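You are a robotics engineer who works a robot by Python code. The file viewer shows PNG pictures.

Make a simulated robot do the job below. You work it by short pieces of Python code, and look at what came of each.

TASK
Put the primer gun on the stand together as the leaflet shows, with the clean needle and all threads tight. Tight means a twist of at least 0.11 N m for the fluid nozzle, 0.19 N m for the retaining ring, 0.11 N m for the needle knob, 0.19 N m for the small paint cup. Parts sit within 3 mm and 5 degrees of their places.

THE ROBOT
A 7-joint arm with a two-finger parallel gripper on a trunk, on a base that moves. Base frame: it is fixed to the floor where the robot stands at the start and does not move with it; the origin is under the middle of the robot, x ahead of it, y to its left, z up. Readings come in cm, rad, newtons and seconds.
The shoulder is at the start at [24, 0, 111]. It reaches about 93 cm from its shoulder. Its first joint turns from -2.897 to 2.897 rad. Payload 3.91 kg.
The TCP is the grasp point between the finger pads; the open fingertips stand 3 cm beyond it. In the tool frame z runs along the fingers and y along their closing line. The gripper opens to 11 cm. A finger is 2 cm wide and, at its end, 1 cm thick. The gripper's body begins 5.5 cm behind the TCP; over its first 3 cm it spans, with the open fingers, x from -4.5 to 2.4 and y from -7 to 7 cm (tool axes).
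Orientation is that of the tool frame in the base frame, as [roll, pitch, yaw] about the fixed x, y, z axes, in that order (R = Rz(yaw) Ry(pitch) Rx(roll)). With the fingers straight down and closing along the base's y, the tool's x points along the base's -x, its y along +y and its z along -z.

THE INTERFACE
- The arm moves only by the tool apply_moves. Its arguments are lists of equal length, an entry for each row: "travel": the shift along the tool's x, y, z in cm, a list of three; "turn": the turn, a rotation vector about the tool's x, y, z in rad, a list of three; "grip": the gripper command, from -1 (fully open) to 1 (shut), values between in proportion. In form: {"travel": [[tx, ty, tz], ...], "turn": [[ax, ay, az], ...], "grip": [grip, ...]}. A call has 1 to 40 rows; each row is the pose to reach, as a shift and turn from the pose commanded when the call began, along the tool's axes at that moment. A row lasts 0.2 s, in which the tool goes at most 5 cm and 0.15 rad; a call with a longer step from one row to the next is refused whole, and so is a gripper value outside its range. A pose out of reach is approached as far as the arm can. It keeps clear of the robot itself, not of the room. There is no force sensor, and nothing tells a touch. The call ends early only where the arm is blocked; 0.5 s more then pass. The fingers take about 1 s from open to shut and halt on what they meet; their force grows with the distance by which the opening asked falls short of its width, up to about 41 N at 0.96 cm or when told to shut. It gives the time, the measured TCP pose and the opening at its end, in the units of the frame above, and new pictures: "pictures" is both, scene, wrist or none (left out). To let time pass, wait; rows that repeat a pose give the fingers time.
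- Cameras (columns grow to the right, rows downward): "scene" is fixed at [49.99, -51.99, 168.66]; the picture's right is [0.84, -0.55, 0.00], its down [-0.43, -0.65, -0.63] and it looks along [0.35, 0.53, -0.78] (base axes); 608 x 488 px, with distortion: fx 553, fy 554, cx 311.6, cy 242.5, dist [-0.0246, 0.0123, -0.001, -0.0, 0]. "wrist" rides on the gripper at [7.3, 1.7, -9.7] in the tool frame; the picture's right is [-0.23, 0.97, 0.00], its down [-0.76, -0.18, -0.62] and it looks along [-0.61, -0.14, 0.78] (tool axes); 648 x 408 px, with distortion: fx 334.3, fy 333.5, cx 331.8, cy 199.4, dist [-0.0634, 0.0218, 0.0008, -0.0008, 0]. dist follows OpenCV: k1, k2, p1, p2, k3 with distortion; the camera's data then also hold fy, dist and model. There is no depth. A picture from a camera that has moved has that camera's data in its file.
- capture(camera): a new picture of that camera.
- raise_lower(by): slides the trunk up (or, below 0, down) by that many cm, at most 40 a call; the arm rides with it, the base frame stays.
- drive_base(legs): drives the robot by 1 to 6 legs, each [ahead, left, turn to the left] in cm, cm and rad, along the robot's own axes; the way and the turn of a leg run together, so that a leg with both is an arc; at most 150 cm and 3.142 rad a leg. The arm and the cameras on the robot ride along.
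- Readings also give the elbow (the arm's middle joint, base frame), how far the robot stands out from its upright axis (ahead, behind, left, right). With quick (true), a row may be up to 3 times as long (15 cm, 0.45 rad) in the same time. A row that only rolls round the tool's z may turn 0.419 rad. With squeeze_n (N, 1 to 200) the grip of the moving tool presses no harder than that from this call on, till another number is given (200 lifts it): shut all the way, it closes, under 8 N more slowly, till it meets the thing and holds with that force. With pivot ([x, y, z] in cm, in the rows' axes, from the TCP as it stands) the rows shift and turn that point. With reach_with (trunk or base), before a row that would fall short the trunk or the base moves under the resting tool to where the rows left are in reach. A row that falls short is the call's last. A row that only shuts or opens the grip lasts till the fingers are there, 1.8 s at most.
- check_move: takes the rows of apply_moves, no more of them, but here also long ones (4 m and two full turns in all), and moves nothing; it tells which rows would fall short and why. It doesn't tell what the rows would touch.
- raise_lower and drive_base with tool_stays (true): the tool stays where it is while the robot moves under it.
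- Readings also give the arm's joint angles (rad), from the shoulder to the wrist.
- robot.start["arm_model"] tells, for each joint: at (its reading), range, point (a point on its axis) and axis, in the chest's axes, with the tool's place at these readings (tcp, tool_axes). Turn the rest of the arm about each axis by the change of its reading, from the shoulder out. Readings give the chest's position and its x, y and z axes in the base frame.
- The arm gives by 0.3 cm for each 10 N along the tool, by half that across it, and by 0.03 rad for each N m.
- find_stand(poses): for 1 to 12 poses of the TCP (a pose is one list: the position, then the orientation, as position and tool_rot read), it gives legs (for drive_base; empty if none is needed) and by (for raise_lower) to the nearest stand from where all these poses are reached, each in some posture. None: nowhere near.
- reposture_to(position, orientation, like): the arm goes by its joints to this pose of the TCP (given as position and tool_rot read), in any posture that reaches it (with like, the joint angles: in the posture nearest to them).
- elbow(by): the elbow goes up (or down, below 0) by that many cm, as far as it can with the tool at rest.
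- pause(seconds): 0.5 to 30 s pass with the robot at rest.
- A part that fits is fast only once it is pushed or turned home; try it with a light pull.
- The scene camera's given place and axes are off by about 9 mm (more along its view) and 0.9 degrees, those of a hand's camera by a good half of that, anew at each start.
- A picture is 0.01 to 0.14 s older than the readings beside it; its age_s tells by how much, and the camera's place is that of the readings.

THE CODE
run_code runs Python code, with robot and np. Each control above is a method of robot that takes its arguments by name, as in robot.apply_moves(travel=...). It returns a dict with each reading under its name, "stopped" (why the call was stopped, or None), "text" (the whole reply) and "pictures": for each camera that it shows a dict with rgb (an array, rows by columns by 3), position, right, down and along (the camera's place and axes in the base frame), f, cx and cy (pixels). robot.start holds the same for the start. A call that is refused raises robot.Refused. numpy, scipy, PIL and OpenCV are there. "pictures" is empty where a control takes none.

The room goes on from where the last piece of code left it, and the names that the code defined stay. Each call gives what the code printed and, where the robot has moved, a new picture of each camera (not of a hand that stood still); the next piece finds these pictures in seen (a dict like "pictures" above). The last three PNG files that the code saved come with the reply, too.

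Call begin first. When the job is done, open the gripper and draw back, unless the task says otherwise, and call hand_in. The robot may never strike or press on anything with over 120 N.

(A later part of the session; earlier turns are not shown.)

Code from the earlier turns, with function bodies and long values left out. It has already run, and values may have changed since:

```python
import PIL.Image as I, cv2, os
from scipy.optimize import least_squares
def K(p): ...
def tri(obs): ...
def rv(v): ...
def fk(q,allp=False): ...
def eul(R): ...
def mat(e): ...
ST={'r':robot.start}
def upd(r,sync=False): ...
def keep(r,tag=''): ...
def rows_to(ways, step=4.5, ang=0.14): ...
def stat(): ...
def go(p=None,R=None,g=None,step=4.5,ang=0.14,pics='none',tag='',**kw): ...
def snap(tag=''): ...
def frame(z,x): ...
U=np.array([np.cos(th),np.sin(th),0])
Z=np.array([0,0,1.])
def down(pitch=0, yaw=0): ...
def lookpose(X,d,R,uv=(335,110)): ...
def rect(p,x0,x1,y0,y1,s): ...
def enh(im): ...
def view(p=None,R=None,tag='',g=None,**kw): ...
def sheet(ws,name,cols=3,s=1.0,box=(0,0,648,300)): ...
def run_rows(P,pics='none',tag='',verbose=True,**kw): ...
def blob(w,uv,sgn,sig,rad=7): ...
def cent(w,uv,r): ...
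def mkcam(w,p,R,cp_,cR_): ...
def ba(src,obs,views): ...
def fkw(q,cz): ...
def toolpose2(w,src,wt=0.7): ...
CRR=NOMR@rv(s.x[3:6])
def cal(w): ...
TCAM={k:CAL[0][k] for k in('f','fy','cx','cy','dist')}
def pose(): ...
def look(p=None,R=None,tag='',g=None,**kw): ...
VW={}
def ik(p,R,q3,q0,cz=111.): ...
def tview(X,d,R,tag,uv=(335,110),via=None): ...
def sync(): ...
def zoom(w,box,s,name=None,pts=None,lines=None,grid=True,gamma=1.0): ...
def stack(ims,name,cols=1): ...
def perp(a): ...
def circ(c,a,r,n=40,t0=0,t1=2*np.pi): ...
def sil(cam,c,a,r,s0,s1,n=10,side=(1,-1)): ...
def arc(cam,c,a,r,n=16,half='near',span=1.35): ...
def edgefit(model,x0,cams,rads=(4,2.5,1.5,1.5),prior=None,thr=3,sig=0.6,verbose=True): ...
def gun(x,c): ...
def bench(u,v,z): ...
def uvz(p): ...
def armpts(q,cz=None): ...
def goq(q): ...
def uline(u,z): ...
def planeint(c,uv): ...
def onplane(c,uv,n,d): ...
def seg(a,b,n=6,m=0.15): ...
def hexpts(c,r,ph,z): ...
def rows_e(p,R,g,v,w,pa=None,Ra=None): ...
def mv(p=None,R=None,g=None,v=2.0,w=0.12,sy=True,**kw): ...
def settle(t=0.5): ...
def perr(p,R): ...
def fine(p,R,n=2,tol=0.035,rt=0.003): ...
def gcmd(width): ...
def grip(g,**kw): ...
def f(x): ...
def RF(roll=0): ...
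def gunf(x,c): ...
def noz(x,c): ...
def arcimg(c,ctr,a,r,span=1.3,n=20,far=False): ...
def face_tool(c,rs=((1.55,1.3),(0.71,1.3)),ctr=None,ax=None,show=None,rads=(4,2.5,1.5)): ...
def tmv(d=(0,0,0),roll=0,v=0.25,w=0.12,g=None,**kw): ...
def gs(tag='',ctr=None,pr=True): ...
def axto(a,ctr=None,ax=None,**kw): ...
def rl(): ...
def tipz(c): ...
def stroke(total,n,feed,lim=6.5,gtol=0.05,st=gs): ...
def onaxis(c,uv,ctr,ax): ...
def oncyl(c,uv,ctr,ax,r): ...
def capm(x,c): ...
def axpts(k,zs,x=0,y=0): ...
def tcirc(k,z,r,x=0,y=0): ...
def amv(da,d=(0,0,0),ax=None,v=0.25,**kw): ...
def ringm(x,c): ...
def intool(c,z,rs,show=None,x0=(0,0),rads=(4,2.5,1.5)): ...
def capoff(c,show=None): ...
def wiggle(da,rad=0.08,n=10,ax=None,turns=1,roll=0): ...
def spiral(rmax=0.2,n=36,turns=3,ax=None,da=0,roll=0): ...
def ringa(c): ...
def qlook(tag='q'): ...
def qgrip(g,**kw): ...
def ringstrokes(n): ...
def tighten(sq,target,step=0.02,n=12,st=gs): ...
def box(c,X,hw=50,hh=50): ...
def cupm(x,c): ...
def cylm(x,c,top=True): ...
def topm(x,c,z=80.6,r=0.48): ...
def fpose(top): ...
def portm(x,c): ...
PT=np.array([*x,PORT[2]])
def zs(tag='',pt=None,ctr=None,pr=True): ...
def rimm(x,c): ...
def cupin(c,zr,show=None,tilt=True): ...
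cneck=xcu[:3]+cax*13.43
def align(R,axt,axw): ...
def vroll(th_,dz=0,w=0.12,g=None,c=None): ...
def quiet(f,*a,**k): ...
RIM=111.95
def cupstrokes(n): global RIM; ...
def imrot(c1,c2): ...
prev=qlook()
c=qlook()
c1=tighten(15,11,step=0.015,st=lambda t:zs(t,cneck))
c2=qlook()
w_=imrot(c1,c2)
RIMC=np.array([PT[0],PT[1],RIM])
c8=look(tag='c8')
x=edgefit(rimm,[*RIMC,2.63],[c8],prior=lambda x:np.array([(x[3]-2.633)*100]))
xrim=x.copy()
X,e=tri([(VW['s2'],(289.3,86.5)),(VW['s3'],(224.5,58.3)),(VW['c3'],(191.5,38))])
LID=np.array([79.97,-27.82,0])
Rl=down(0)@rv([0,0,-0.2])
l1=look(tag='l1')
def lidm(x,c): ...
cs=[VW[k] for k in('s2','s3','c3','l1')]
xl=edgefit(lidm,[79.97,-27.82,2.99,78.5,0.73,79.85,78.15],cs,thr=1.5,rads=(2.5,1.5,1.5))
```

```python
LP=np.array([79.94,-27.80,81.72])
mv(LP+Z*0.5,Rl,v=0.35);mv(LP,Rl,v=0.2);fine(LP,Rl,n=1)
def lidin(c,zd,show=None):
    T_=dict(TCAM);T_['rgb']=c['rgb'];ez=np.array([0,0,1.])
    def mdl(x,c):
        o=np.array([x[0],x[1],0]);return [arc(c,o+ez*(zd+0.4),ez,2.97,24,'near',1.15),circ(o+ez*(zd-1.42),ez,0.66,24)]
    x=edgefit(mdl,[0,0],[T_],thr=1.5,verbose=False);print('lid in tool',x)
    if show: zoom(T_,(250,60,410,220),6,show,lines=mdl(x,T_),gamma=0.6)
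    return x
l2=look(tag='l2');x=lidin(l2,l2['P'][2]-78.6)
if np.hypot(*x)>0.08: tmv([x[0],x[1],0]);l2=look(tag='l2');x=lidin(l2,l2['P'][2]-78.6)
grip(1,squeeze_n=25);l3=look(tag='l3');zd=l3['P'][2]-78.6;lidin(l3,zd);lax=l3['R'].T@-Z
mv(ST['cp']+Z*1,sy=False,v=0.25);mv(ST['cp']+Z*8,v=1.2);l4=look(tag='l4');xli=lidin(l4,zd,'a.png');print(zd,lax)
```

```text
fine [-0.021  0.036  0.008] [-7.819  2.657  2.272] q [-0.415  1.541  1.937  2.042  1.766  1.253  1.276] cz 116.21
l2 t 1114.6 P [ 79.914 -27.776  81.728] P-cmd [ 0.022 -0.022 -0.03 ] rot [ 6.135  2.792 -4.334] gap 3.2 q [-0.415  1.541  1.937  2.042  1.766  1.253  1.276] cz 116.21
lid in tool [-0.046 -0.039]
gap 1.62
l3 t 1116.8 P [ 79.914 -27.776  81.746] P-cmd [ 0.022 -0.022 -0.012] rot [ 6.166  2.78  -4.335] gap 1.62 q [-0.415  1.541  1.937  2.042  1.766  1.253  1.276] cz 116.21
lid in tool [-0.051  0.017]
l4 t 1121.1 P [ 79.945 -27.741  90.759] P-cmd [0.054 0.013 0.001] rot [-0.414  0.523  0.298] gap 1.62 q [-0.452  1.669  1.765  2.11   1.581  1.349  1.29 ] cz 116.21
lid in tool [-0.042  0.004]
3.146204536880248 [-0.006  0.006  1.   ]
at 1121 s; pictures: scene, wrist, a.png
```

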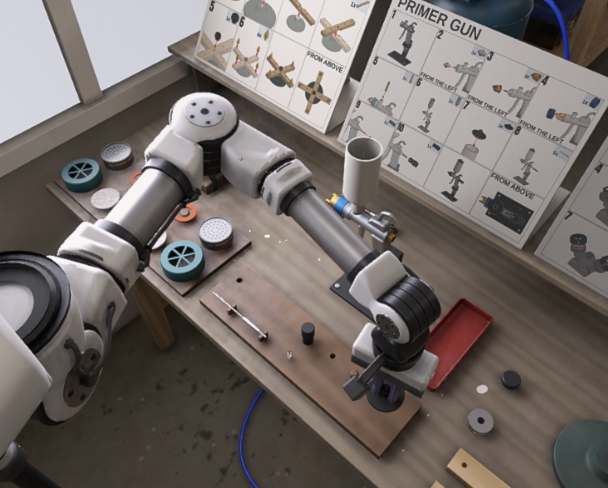

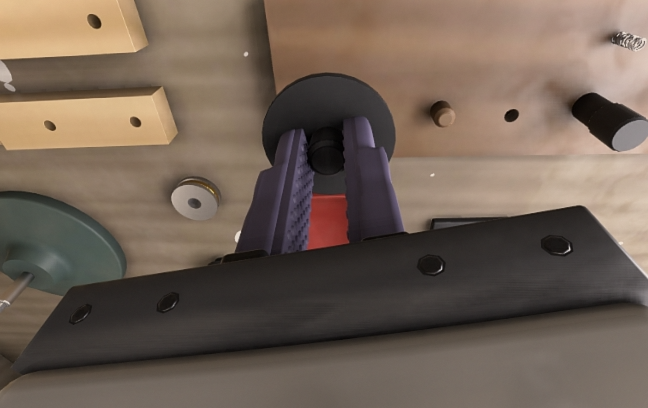

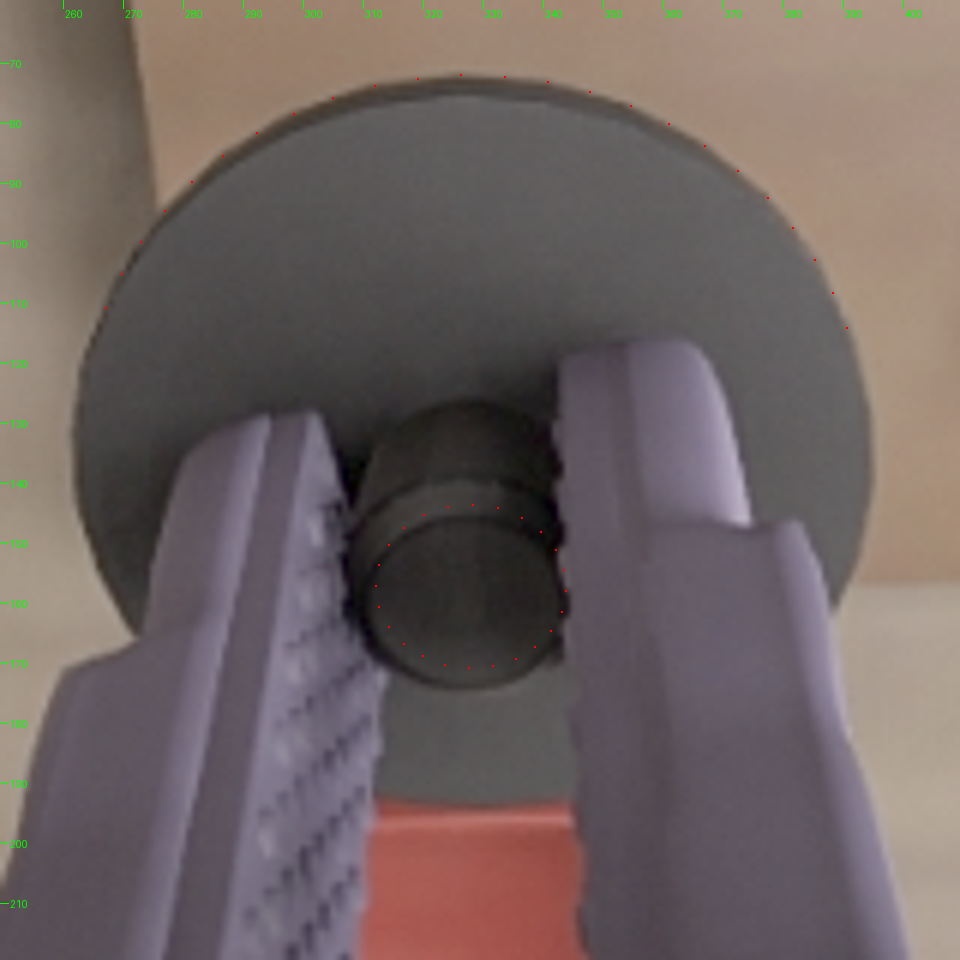

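```python
RIMC=xrim[:3].copy();lb=np.array([-0.07,-0.01,4.04])
Rq=align(down(0)@rv([0,0,-0.6]),lax,-Z)
mv(bench(72,-42,119),Rl,v=2.0);mv(RIMC+Z*3.0-Rq@lb,Rq,v=1.5);mv(RIMC+Z*1.2-Rq@lb,Rq,v=0.4);fine(RIMC+Z*1.2-Rq@lb,Rq,n=1)
l5=look(tag='l5')
def cupw(x,c):
    o=np.array([x[0],x[1],RIMC[2]]);return [arc(c,o,Z,2.633,16,'near',0.8),arc(c,o,Z,2.9,16,'near',0.9),arc(c,o-Z*9.55,Z,2.9,16,'near',1.2)]+sil(c,o,Z,2.9,-9,-4,8)
x=edgefit(cupw,RIMC[:2],[l5],rads=(2.5,1.5,1.5));RM=np.array([*x,RIMC[2]]);d=RM-(l5['P']+l5['R']@lb);print(d,l5['R']@lax)
zoom(l5,(240,5,420,205),5,'a.png',lines=cupw(x,l5))
```

```text
fine [-0.098  0.086 -0.059] [-1.209 -4.622  5.766] q [-0.789  1.868  1.339  1.494  1.278  1.806  1.758] cz 116.17
l5 t 1132.5 P [ 92.928  -1.025 116.728] P-cmd [0.003 0.087 0.112] rot [ 1.348 -2.73  -1.247] gap 1.62 q [-0.789  1.868  1.339  1.494  1.278  1.806  1.758] cz 116.17
fit [93.067 -1.004] med 0.13152956672917077 n 58 / 64
[ 0.064  0.012 -1.149] [ 0.005 -0.001 -1.   ]
at 1133 s; pictures: scene, wrist, a.png
```

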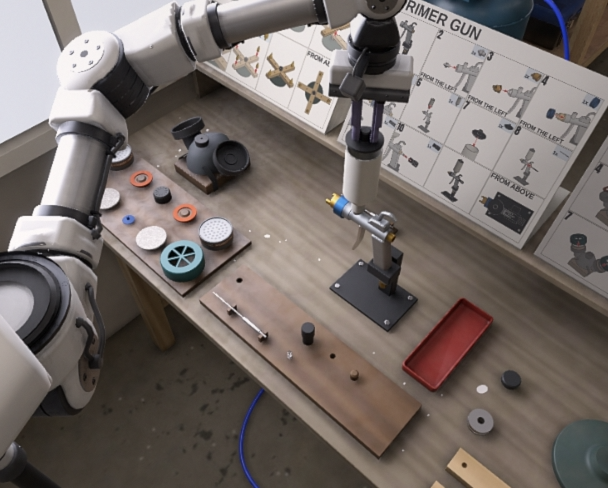

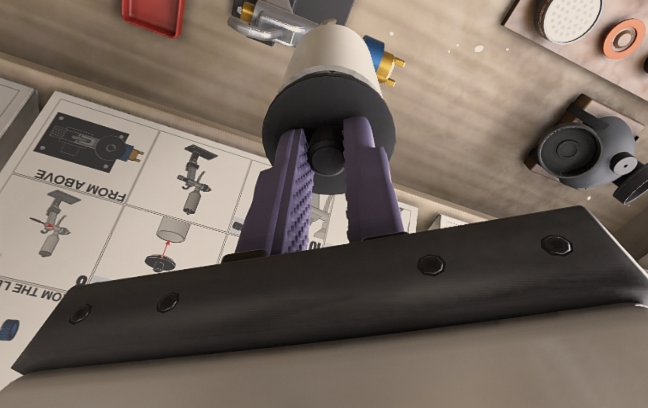

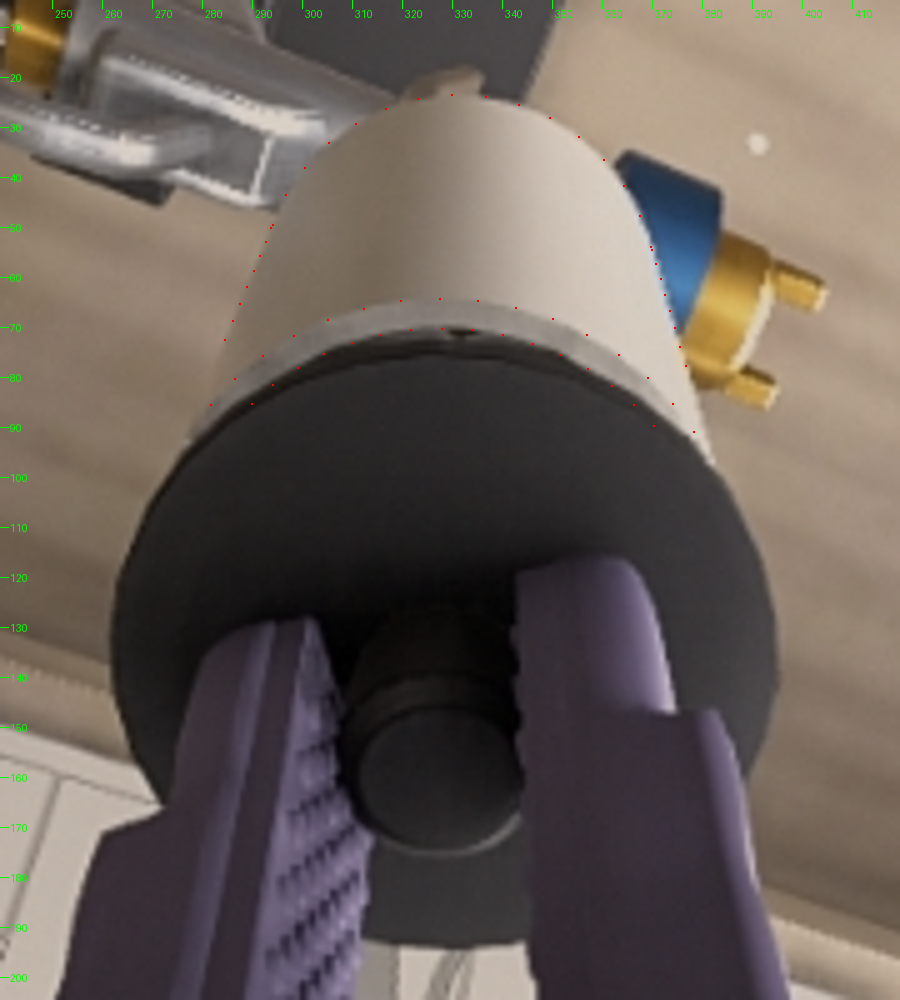

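```python
mv(ST['cp']+[d[0],d[1],-0.7],sy=False,v=0.2);settle();h0,l0=zs('start',lb,RM)
for k in range(12):
    amv(-0.15,ax=Z,v=0.08);settle();h,l=zs(str(k),lb,RM)
    if l>0.33: break
l6=look(tag='l6');sc=robot.capture(camera='scene')['pictures']['scene']
stack([zoom(l6,(240,25,420,205),4),zoom(sc,(330,115,400,185),10)],'a.png',2)
```

```text
start cmd h 0.34 | h 0.407 u -0.016 a -0.090 | lag 0.070 | rlag [ 0.4 -2.4 -0.9] q7 1.754 gap 1.62 cz 116.17
0 cmd h 0.19 | h 0.280 u -0.013 a -0.166 | lag 0.093 | rlag [ 2.2 -2.4  1. ] q7 1.754 gap 1.62 cz 116.17
1 cmd h 0.04 | h 0.213 u -0.044 a -0.154 | lag 0.176 | rlag [ 3.5 -1.4 -0.8] q7 1.752 gap 1.62 cz 116.17
2 cmd h -0.11 | h -0.076 u -0.012 a -0.112 | lag 0.037 | rlag [ 0.4 -2.  -0.1] q7 1.752 gap 1.62 cz 116.17
3 cmd h -0.26 | h -0.176 u 0.062 a -0.040 | lag 0.087 | rlag [ 0.8 -1.9 -0.1] q7 1.754 gap 1.62 cz 116.17
4 cmd h -0.41 | h -0.365 u 0.007 a -0.127 | lag 0.048 | rlag [ 2.1 -2.1  0. ] q7 1.751 gap 1.62 cz 116.17
5 cmd h -0.56 | h -0.462 u -0.071 a -0.066 | lag 0.102 | rlag [ 1.8 -2.1  0.6] q7 1.751 gap 1.62 cz 116.17
6 cmd h -0.71 | h -0.574 u -0.059 a -0.075 | lag 0.139 | rlag [ 3.7 -0.9  0.6] q7 1.751 gap 1.62 cz 116.17
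7 cmd h -0.86 | h -0.633 u -0.045 a -0.116 | lag 0.230 | rlag [ 5.6 -1.3 -0.1] q7 1.749 gap 1.62 cz 116.17
8 cmd h -1.01 | h -0.532 u -0.058 a -0.105 | lag 0.481 | rlag [ 4.8 -3.4  1. ] q7 1.754 gap 1.62 cz 116.22
l6 t 1146.3 P [ 92.949  -1.111 115.061] P-cmd [-0.041 -0.011  0.495] rot [ 4.455 -3.604  1.066] gap 1.62 q [-0.799  1.859  1.367  1.522  1.281  1.768  1.754] cz 116.22
at 1146 s; pictures: scene, wrist, a.png
```

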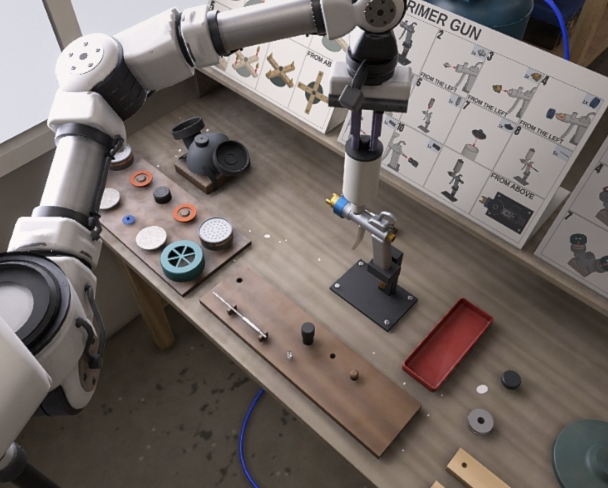

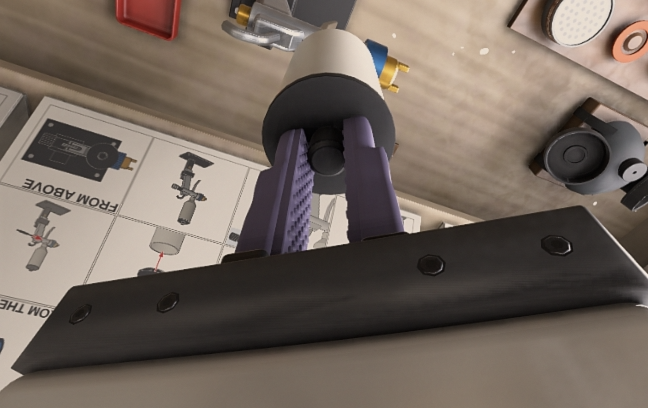

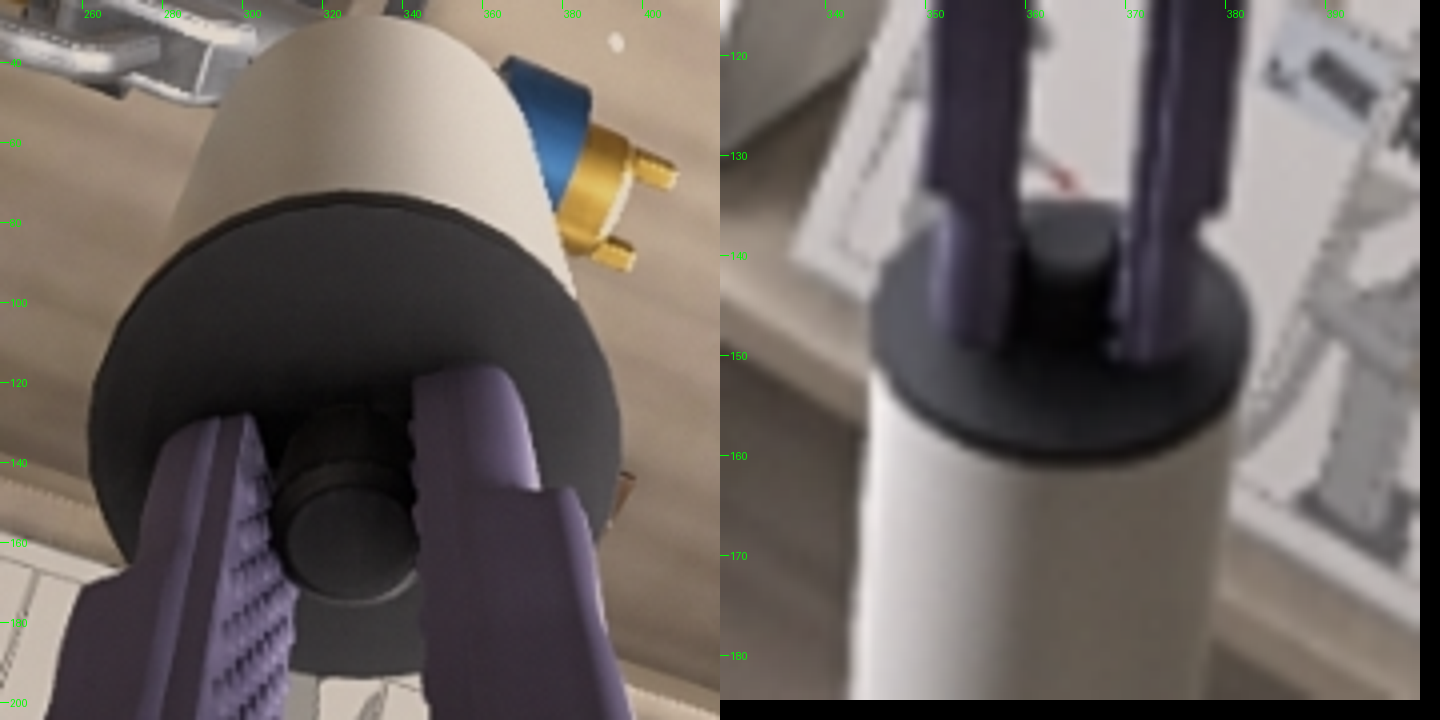

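```python
amv(-0.2,ax=Z,v=0.08);settle();zs('push',lb,RM)
amv(0.55,ax=Z,v=0.15);settle();zs('neutral',lb,RM);l7=qlook()
for k in range(3):
    amv(0.07,ax=Z);settle();zs('pull',lb,RM)
l8=qlook()
stack([zoom(k,(290,20,370,85),8) for k in (l6,l7,l8)],'a.png',3)
```

```text
push cmd h -1.21 | h -0.526 u -0.028 a -0.077 | lag 0.687 | rlag [ 4.3 -5.3  0.9] q7 1.754 gap 1.62 cz 116.23
neutral cmd h -0.66 | h -0.520 u -0.009 a -0.059 | lag 0.144 | rlag [ 3.  -4.6  0.2] q7 1.754 gap 1.62 cz 116.21
pull cmd h -0.59 | h -0.463 u 0.021 a -0.033 | lag 0.130 | rlag [ 4.1 -2.6 -0.2] q7 1.756 gap 1.62 cz 116.21
pull cmd h -0.52 | h -0.412 u 0.008 a -0.044 | lag 0.112 | rlag [ 3.1 -4.2 -1. ] q7 1.754 gap 1.62 cz 116.23
pull cmd h -0.45 | h -0.407 u -0.029 a -0.113 | lag 0.047 | rlag [ 2.1 -1.9  1.6] q7 1.756 gap 1.62 cz 116.23
at 1153 s; pictures: scene, wrist, a.png
```

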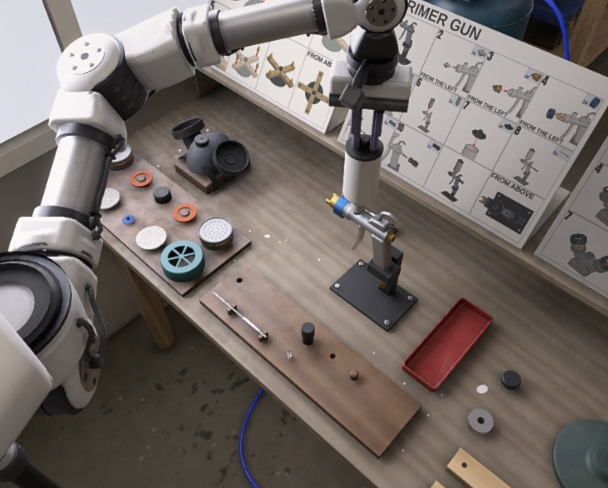

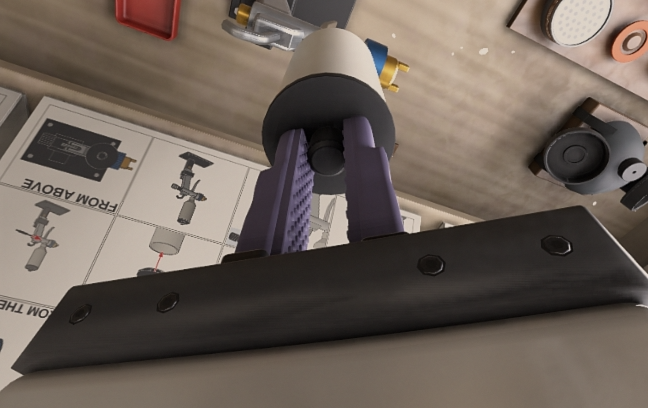

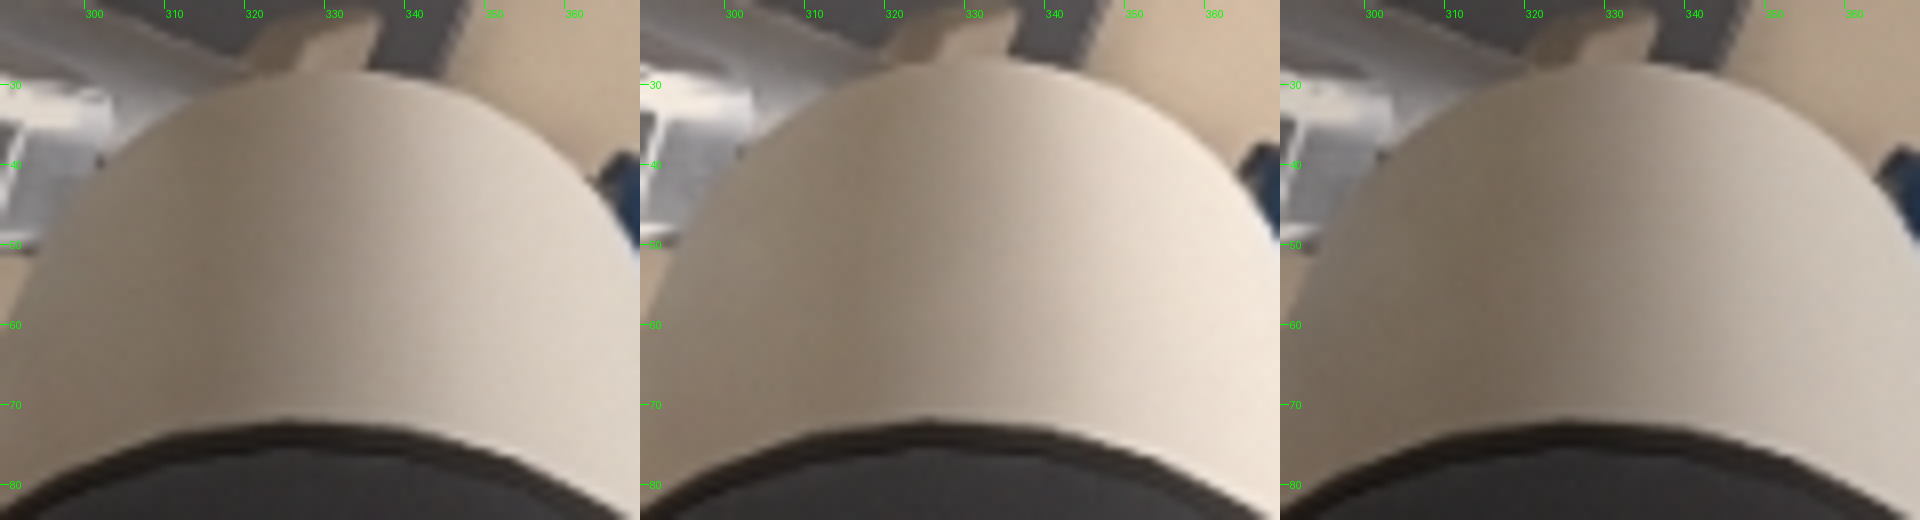

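```python
for k in range(3):
    amv(0.08,ax=Z);settle();zs('pull',lb,RM)
l9=qlook();sc2=robot.capture(camera='scene')['pictures']['scene']
stack([zoom(sc,(335,130,395,175),12),zoom(sc2,(335,130,395,175),12)],'a.png',2)
```

```text
pull cmd h -0.37 | h -0.407 u -0.027 a -0.114 | lag -0.033 | rlag [ 2.1 -1.9  1.6] q7 1.756 gap 1.62 cz 116.23
pull cmd h -0.29 | h -0.407 u -0.043 a -0.101 | lag -0.113 | rlag [ 1.3 -1.3  1.4] q7 1.756 gap 1.62 cz 116.23
pull cmd h -0.21 | h -0.046 u -0.014 a -0.139 | lag 0.167 | rlag [ 2.3 -2.7 -0.3] q7 1.756 gap 1.62 cz 116.24
at 1157 s; pictures: scene, wrist, a.png
```

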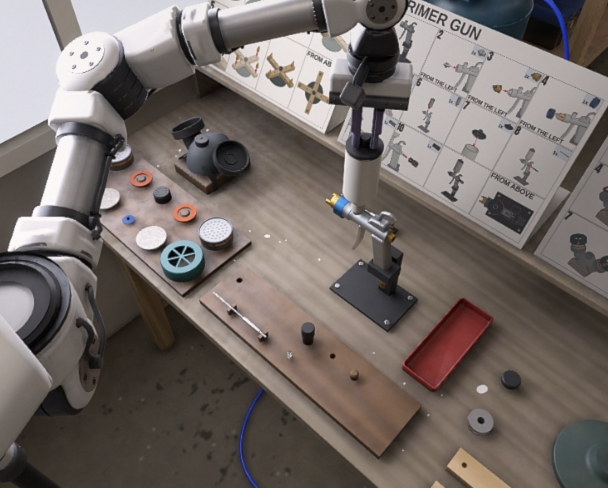

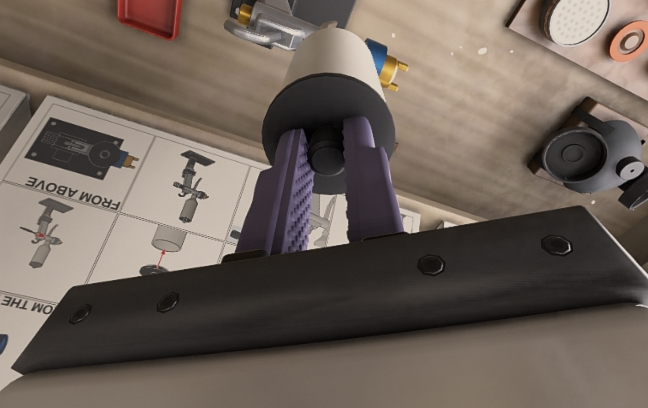

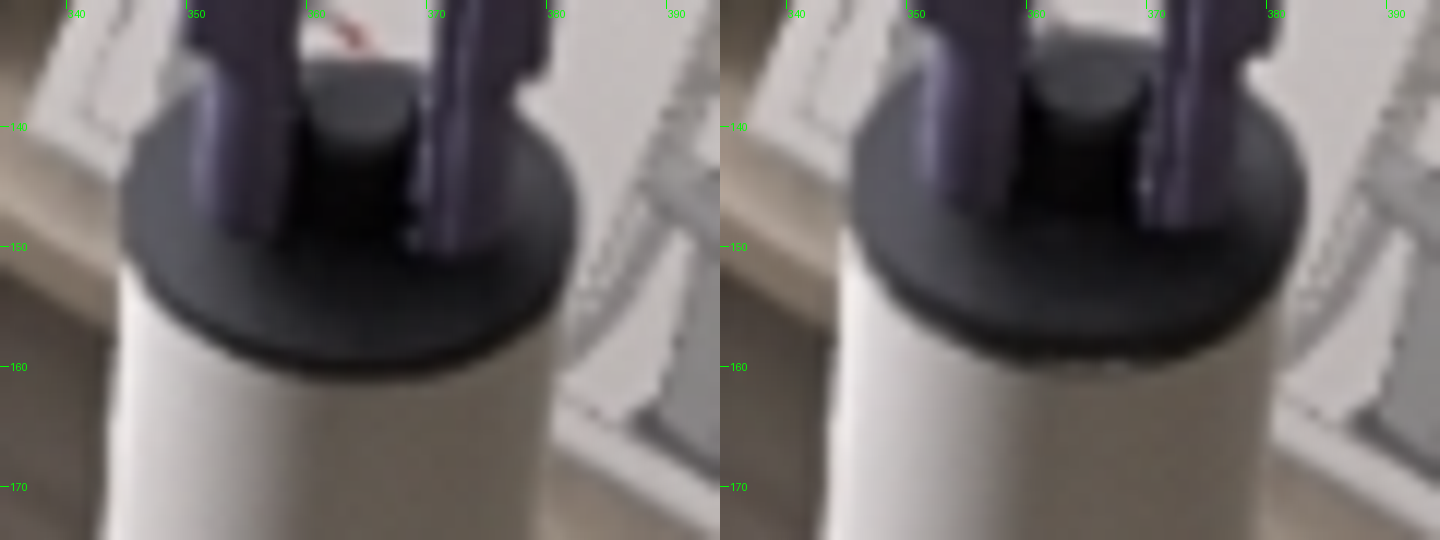

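```python
for k in range(7):
    amv(-0.15,ax=Z,v=0.08);settle();h,l=zs(str(k),lb,RM)
    if l>0.66: break
amv(0.4,ax=Z,v=0.15);settle();zs('eased',lb,RM);sc2=robot.capture(camera='scene')['pictures']['scene']
grip(gcmd(4.0));amv(4,ax=Z,v=0.5);l10=look(tag='l10');sc3=robot.capture(camera='scene')['pictures']['scene']
stack([zoom(k,(335,130,395,175),10) for k in (sc,sc2,sc3)],'a.png',3)
```

```text
0 cmd h -0.36 | h -0.213 u 0.050 a -0.131 | lag 0.151 | rlag [ 2.7 -1.1  0.5] q7 1.758 gap 1.62 cz 116.24
1 cmd h -0.51 | h -0.338 u -0.022 a -0.114 | lag 0.175 | rlag [ 1.1 -2.5 -0.4] q7 1.754 gap 1.62 cz 116.24
2 cmd h -0.66 | h -0.409 u -0.009 a -0.137 | lag 0.255 | rlag [ 2.1 -1.9 -0.4] q7 1.754 gap 1.62 cz 116.24
3 cmd h -0.81 | h -0.493 u 0.020 a -0.058 | lag 0.320 | rlag [ 2.7 -2.3 -1.8] q7 1.754 gap 1.62 cz 116.24
4 cmd h -0.96 | h -0.551 u 0.019 a -0.058 | lag 0.412 | rlag [ 3.1 -2.3 -1.8] q7 1.754 gap 1.62 cz 116.15
5 cmd h -1.11 | h -0.551 u 0.047 a -0.030 | lag 0.562 | rlag [ 2.8 -4.3 -2.2] q7 1.754 gap 1.62 cz 116.15
6 cmd h -1.26 | h -0.556 u 0.065 a -0.063 | lag 0.708 | rlag [ 3.5 -6.3 -1. ] q7 1.754 gap 1.62 cz 116.16
eased cmd h -0.86 | h -0.543 u 0.083 a -0.052 | lag 0.321 | rlag [ 4.3 -4.6 -2.1] q7 1.754 gap 1.62 cz 116.15
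gap 3.97
l10 t 1170.9 P [ 93.047  -1.059 118.837] P-cmd [0.058 0.04  0.121] rot [ 1.55  -0.259 -0.632] gap 4.03 q [-0.777  1.908  1.332  1.45   1.244  1.827  1.777] cz 116.14
at 1171 s; pictures: scene, wrist, a.png
```

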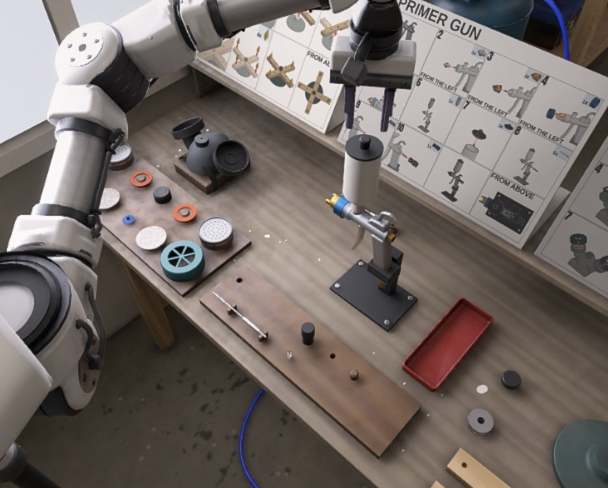

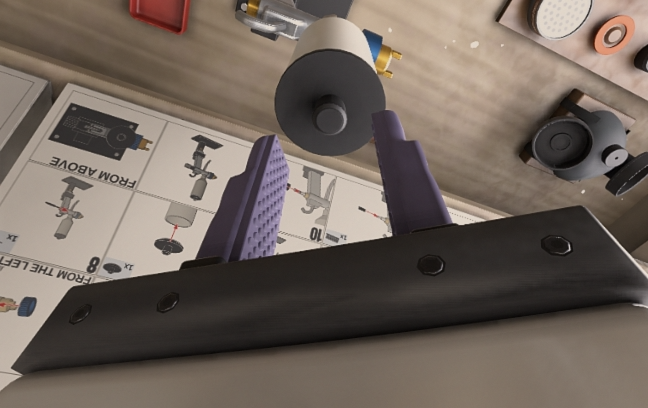

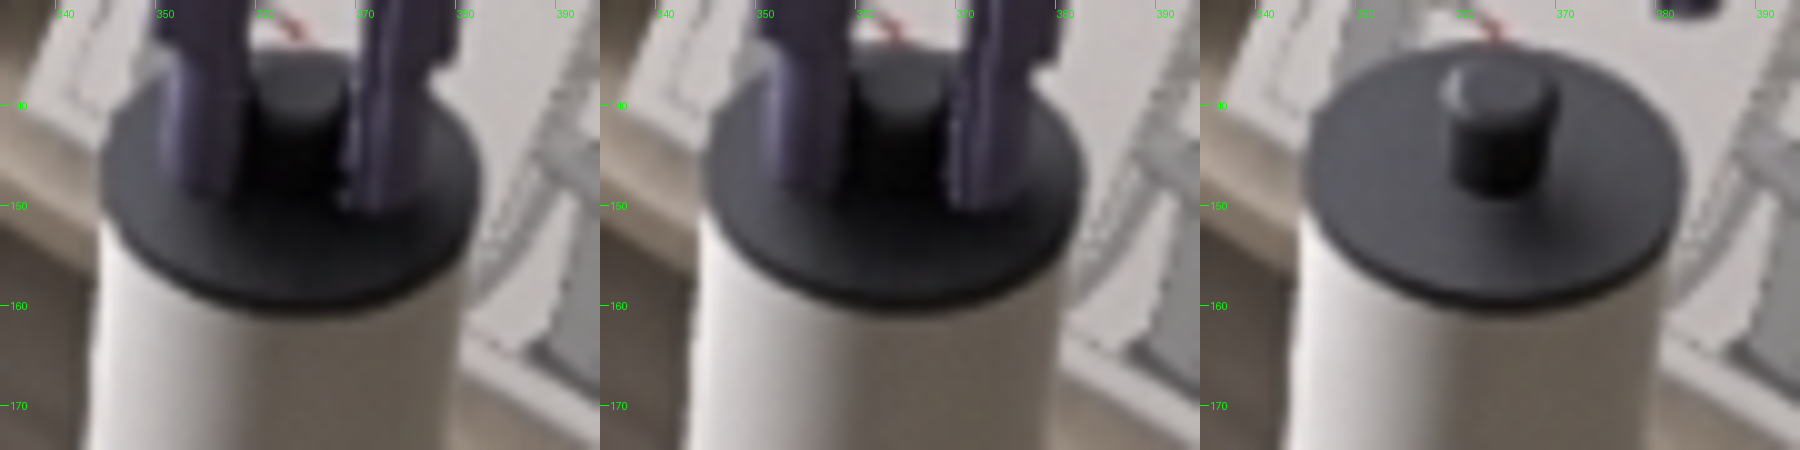

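```python
mv(ST['cp']+Z*6-U*10,v=1.5)
goq(np.array([-1.55,1.8,1.25,2.0,0.7,0.3,0.8]))
r=robot.elbow(by=-14);upd(r,True);sync();print(ST['q'],uvz(np.array(r['elbow'])),uvz(ST['p']))
```

```text
None 1176.0 [-1.587  1.911  1.316  2.002  0.244  0.244  1.192] elbow [ 38.939   9.465 129.12 ] tcp [ 88.224 -16.437 131.7  ]
[-1.417  1.541  1.037  1.979  1.257  0.578  0.386] [ 44.503  11.011 115.57 ] [ 88.218 -16.58  131.91 ]
at 1178 s; pictures: scene, wrist
```

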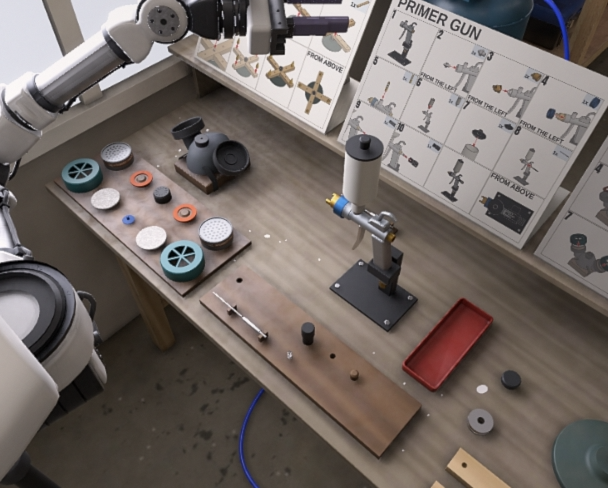

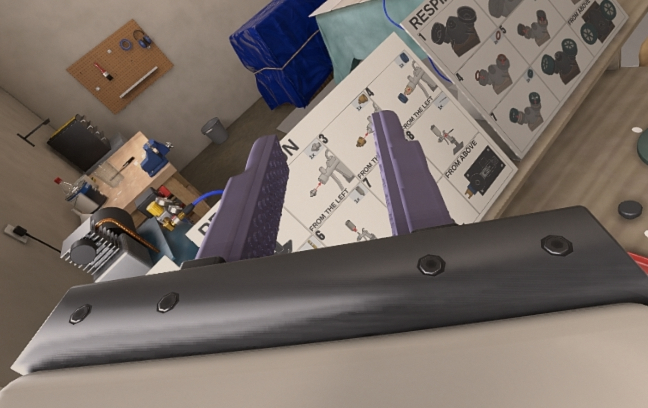

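```python
qT=np.array([0.6,1.8,-1.2,1.98,-0.7,0.3,-0.5])
for t in np.linspace(0,1,7): print(*armpts(ST['q']+(qT-ST['q'])*t))
try: goq(qT)
except robot.Refused as e: print(e)
```

```text
[ 44.556  11.175 115.499] [ 72.234  -3.781 133.363] [ 88.285 -16.44  131.818]
[ 54.874   6.727 118.038] [ 68.212 -13.344 145.021] [ 75.452 -31.71  150.545]
[ 63.004  -0.5   120.189] [ 60.196 -16.518 152.506] [ 55.279 -33.393 163.055]
[ 68.462  -9.636 121.865] [ 54.093 -12.782 154.917] [ 39.569 -20.441 167.191]
[ 70.994 -19.908 123.048] [ 54.575  -5.93  152.097] [ 37.769  -0.524 162.518]
[ 70.412 -30.601 123.791] [ 62.361  -2.159 144.649] [ 51.311  14.141 150.345]
[ 66.548 -40.912 124.21 ] [ 73.444  -6.73  133.844] [ 72.647  13.747 133.254]
it found no way there; nothing moved
at 1178 s; pictures: scene, wrist
```

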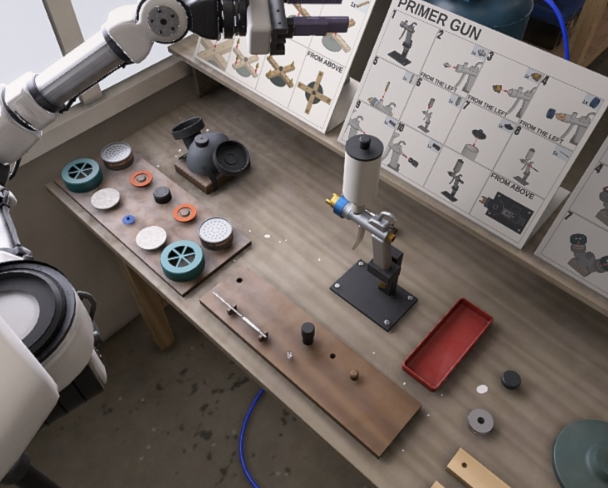

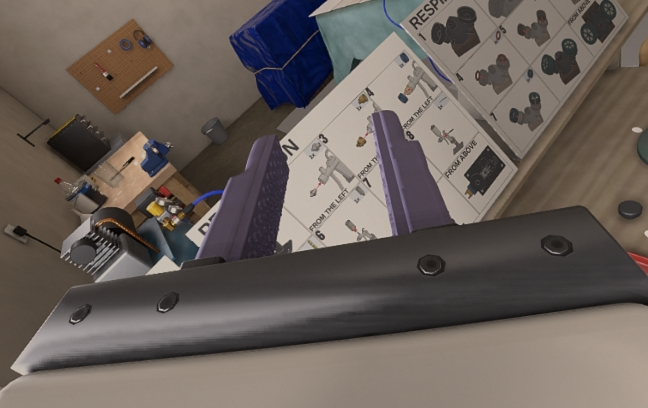

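```python
goq(np.array([-1.45,1.9,1.15,1.9,0.4,-0.4,0.8]))
goq(np.array([-1.35,2.0,1.08,1.9,0.05,-0.92,-0.3]))
r=robot.elbow(by=-22);upd(r,True);sync();print(ST['q'],uvz(np.array(r['elbow'])),uvz(ST['p']))
qT=np.array([0.5,1.8,-1.25,1.9,-0.8,0.3,-0.5])
for t in np.linspace(0,1,7): print(*armpts(ST['q']+(qT-ST['q'])*t))
```

```text
None 1179.8 [-1.466  1.932  1.169  1.897  0.452 -0.412  0.712] elbow [ 42.794   8.674 128.66 ] tcp [ 90.401 -12.011 149.5  ]
Traceback (most recent call last):
  File "code113", line 3, in <module>
    goq(np.array([-1.35,2.0,1.08,1.9,0.05,-0.92,-0.3]))
    ~~~^^^^^^^^^^^^^^^^^^^^^^^^^^^^^^^^^^^^^^^^^^^^^^^^
  File "code26", line 6, in goq
    p,R=fkw(q,ST['r']['chest position'][2]);r=robot.reposture_to(position=p.tolist(),orientation=eul(R),like=list(map(float,q)));upd(r,True);sync();print(r['stopped'],r['time_s'],ST['q'],'elbow',uvz(np.array(r['elbow'])),'tcp',uvz(ST['p']));return r
                                              ~~~~~~~~~~~~~~~~~~^^^^^^^^^^^^^^^^^^^^^^^^^^^^^^^^^^^^^^^^^^^^^^^^^^^^^^^^^^^^^^^^
Refused: it found no way there; nothing moved
at 1180 s; pictures: scene, wrist
```

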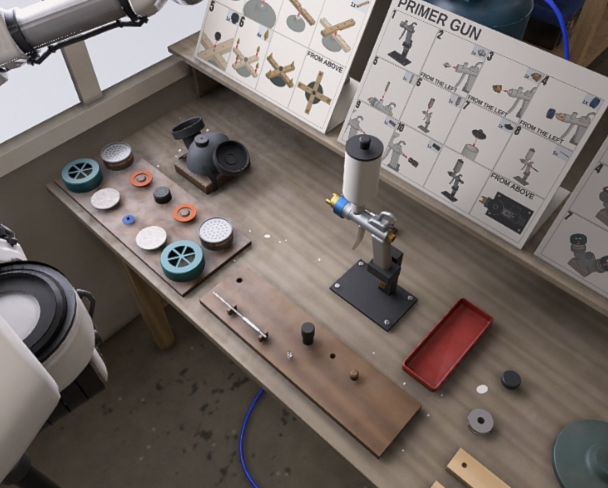

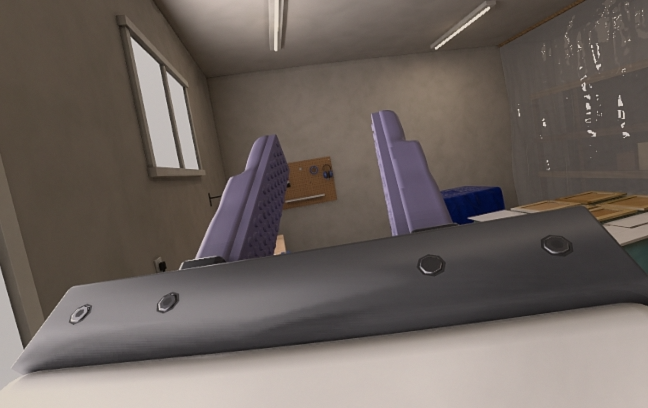

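```python
r=robot.elbow(by=-22);upd(r,True);sync();print(ST['q'],uvz(np.array(r['elbow'])),uvz(ST['p']))
qT=np.array([0.45,1.8,-1.25,1.9,-0.5,0.3,-0.3])
for t in np.linspace(0,1,7): print(*armpts(ST['q']+(qT-ST['q'])*t))
```

```text
[-0.908  1.267  0.522  1.902 -0.73  -0.618  2.691] [ 58.93    2.571 107.1  ] [ 90.346 -12.027 149.53 ]
[ 59.121   2.735 107.139] [ 73.636  -7.172 138.762] [ 90.358 -12.041 149.574]
[ 64.412  -1.979 110.671] [ 68.717  -8.656 145.965] [ 78.599 -13.671 163.211]
[ 68.394  -7.873 113.955] [ 63.849  -7.395 149.843] [ 65.775  -9.162 170.176]
[ 70.893 -14.577 116.946] [ 61.126  -3.973 150.127] [ 56.66    0.508 169.626]
[ 71.818 -21.74  119.634] [ 62.022  -0.189 146.991] [ 54.667  11.645 162.028]
[ 71.127 -29.034 122.052] [ 66.717   1.447 141.033] [ 60.28   19.192 149.029]
[ 68.797 -36.121 124.26 ] [ 73.808  -1.423 133.188] [ 70.675  18.836 133.084]
at 1182 s; pictures: scene, wrist
```

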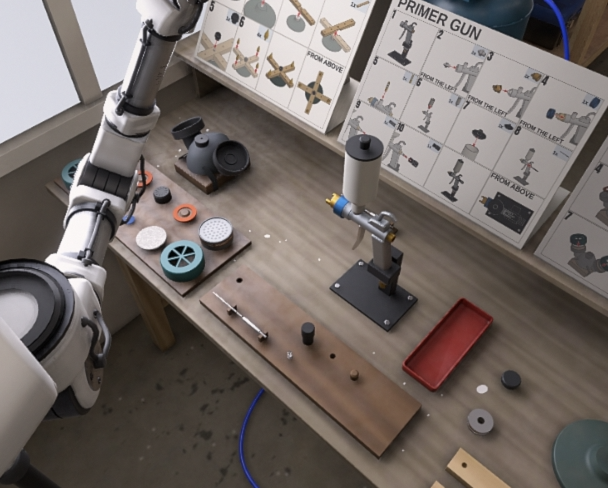

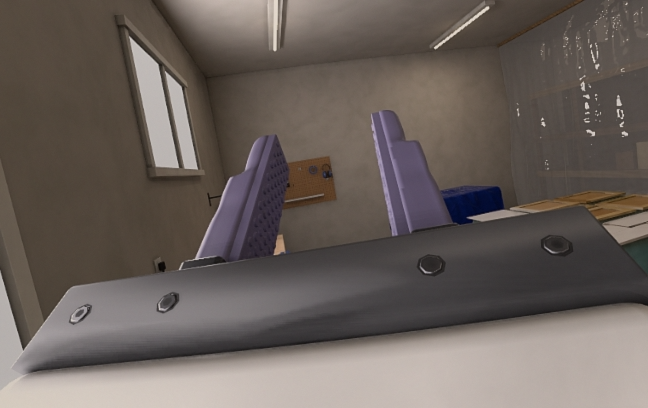

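```python
def dev(qT):
    P=np.array([armpts(ST['q']+(qT-ST['q'])*t)[2] for t in np.linspace(0,1,11)]);d=P[-1]-P[0];d/=np.linalg.norm(d);e=P-P[0];return np.linalg.norm(e-np.outer(e@d,d),axis=1).max(),P[:,2].min(),P[-1]
for qT in ([0.398,2.019,-1.08,1.899,-0.049,-0.92,0.661],[0.5,1.85,-1.2,1.9,-0.2,-0.7,0.5],[0.468,1.847,-1.203,1.901,-0.517,-0.461,0.5]):
    qT=np.array(qT);print(dev(qT))
    try: goq(qT);break
    except robot.Refused as e: print(e)
```

```text
(np.float64(27.71371531340708), np.float64(149.57358150169117), array([ 76.69 ,  11.837, 156.287]))
None 1185.4 [ 0.396  2.021 -1.079  1.895 -0.045 -0.92   0.658] elbow [ 66.658 -33.336 132.16 ] tcp [ 76.695  11.881 156.25 ]
at 1185 s; pictures: scene, wrist
```

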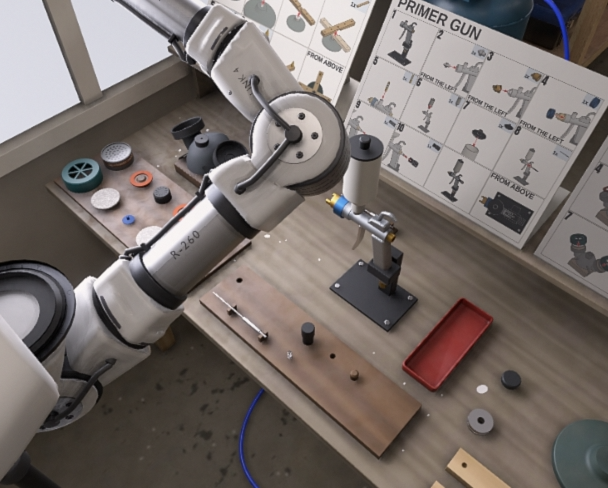

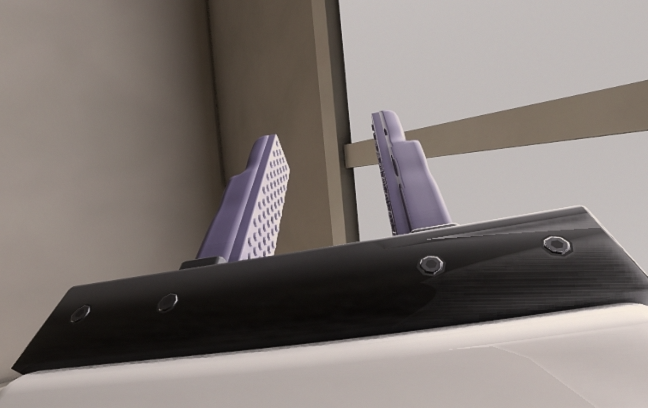

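```python
for qT in ([0.468,1.847,-1.203,1.901,-0.517,-0.461,-0.635],[0.552,1.944,-1.292,1.902,-0.389,0.518,-1.3],[1.0,1.957,-1.194,2.15,-1.061,1.716,-1.5]):
    goq(np.array(qT))
k2=VW['k2'];r2=VW['r2'];k4=VW['k4'];s1=VW['s1']
stack([zoom(k2,(0,45,420,130),3.6),zoom(r2,(265,0,648,70),3.9),zoom(k4,(100,5,400,75),5)],'a.png')
```

```text
None 1187.5 [ 0.475  1.869 -1.22   1.901 -0.548 -0.476 -0.583] elbow [ 68.186 -36.572 126.72 ] tcp [ 78.906  13.881 147.11 ]
None 1189.4 [ 0.567  1.988 -1.319  1.906 -0.29   0.501 -1.377] elbow [ 65.581 -38.46  130.37 ] tcp [ 69.928  15.51  129.4  ]
None 1191.6 [ 0.993  1.941 -1.187  2.15  -1.068  1.733 -1.494] elbow [ 56.873 -49.688 128.9  ] tcp [ 70.815 -18.453 113.84 ]
at 1192 s; pictures: scene, wrist, a.png
```

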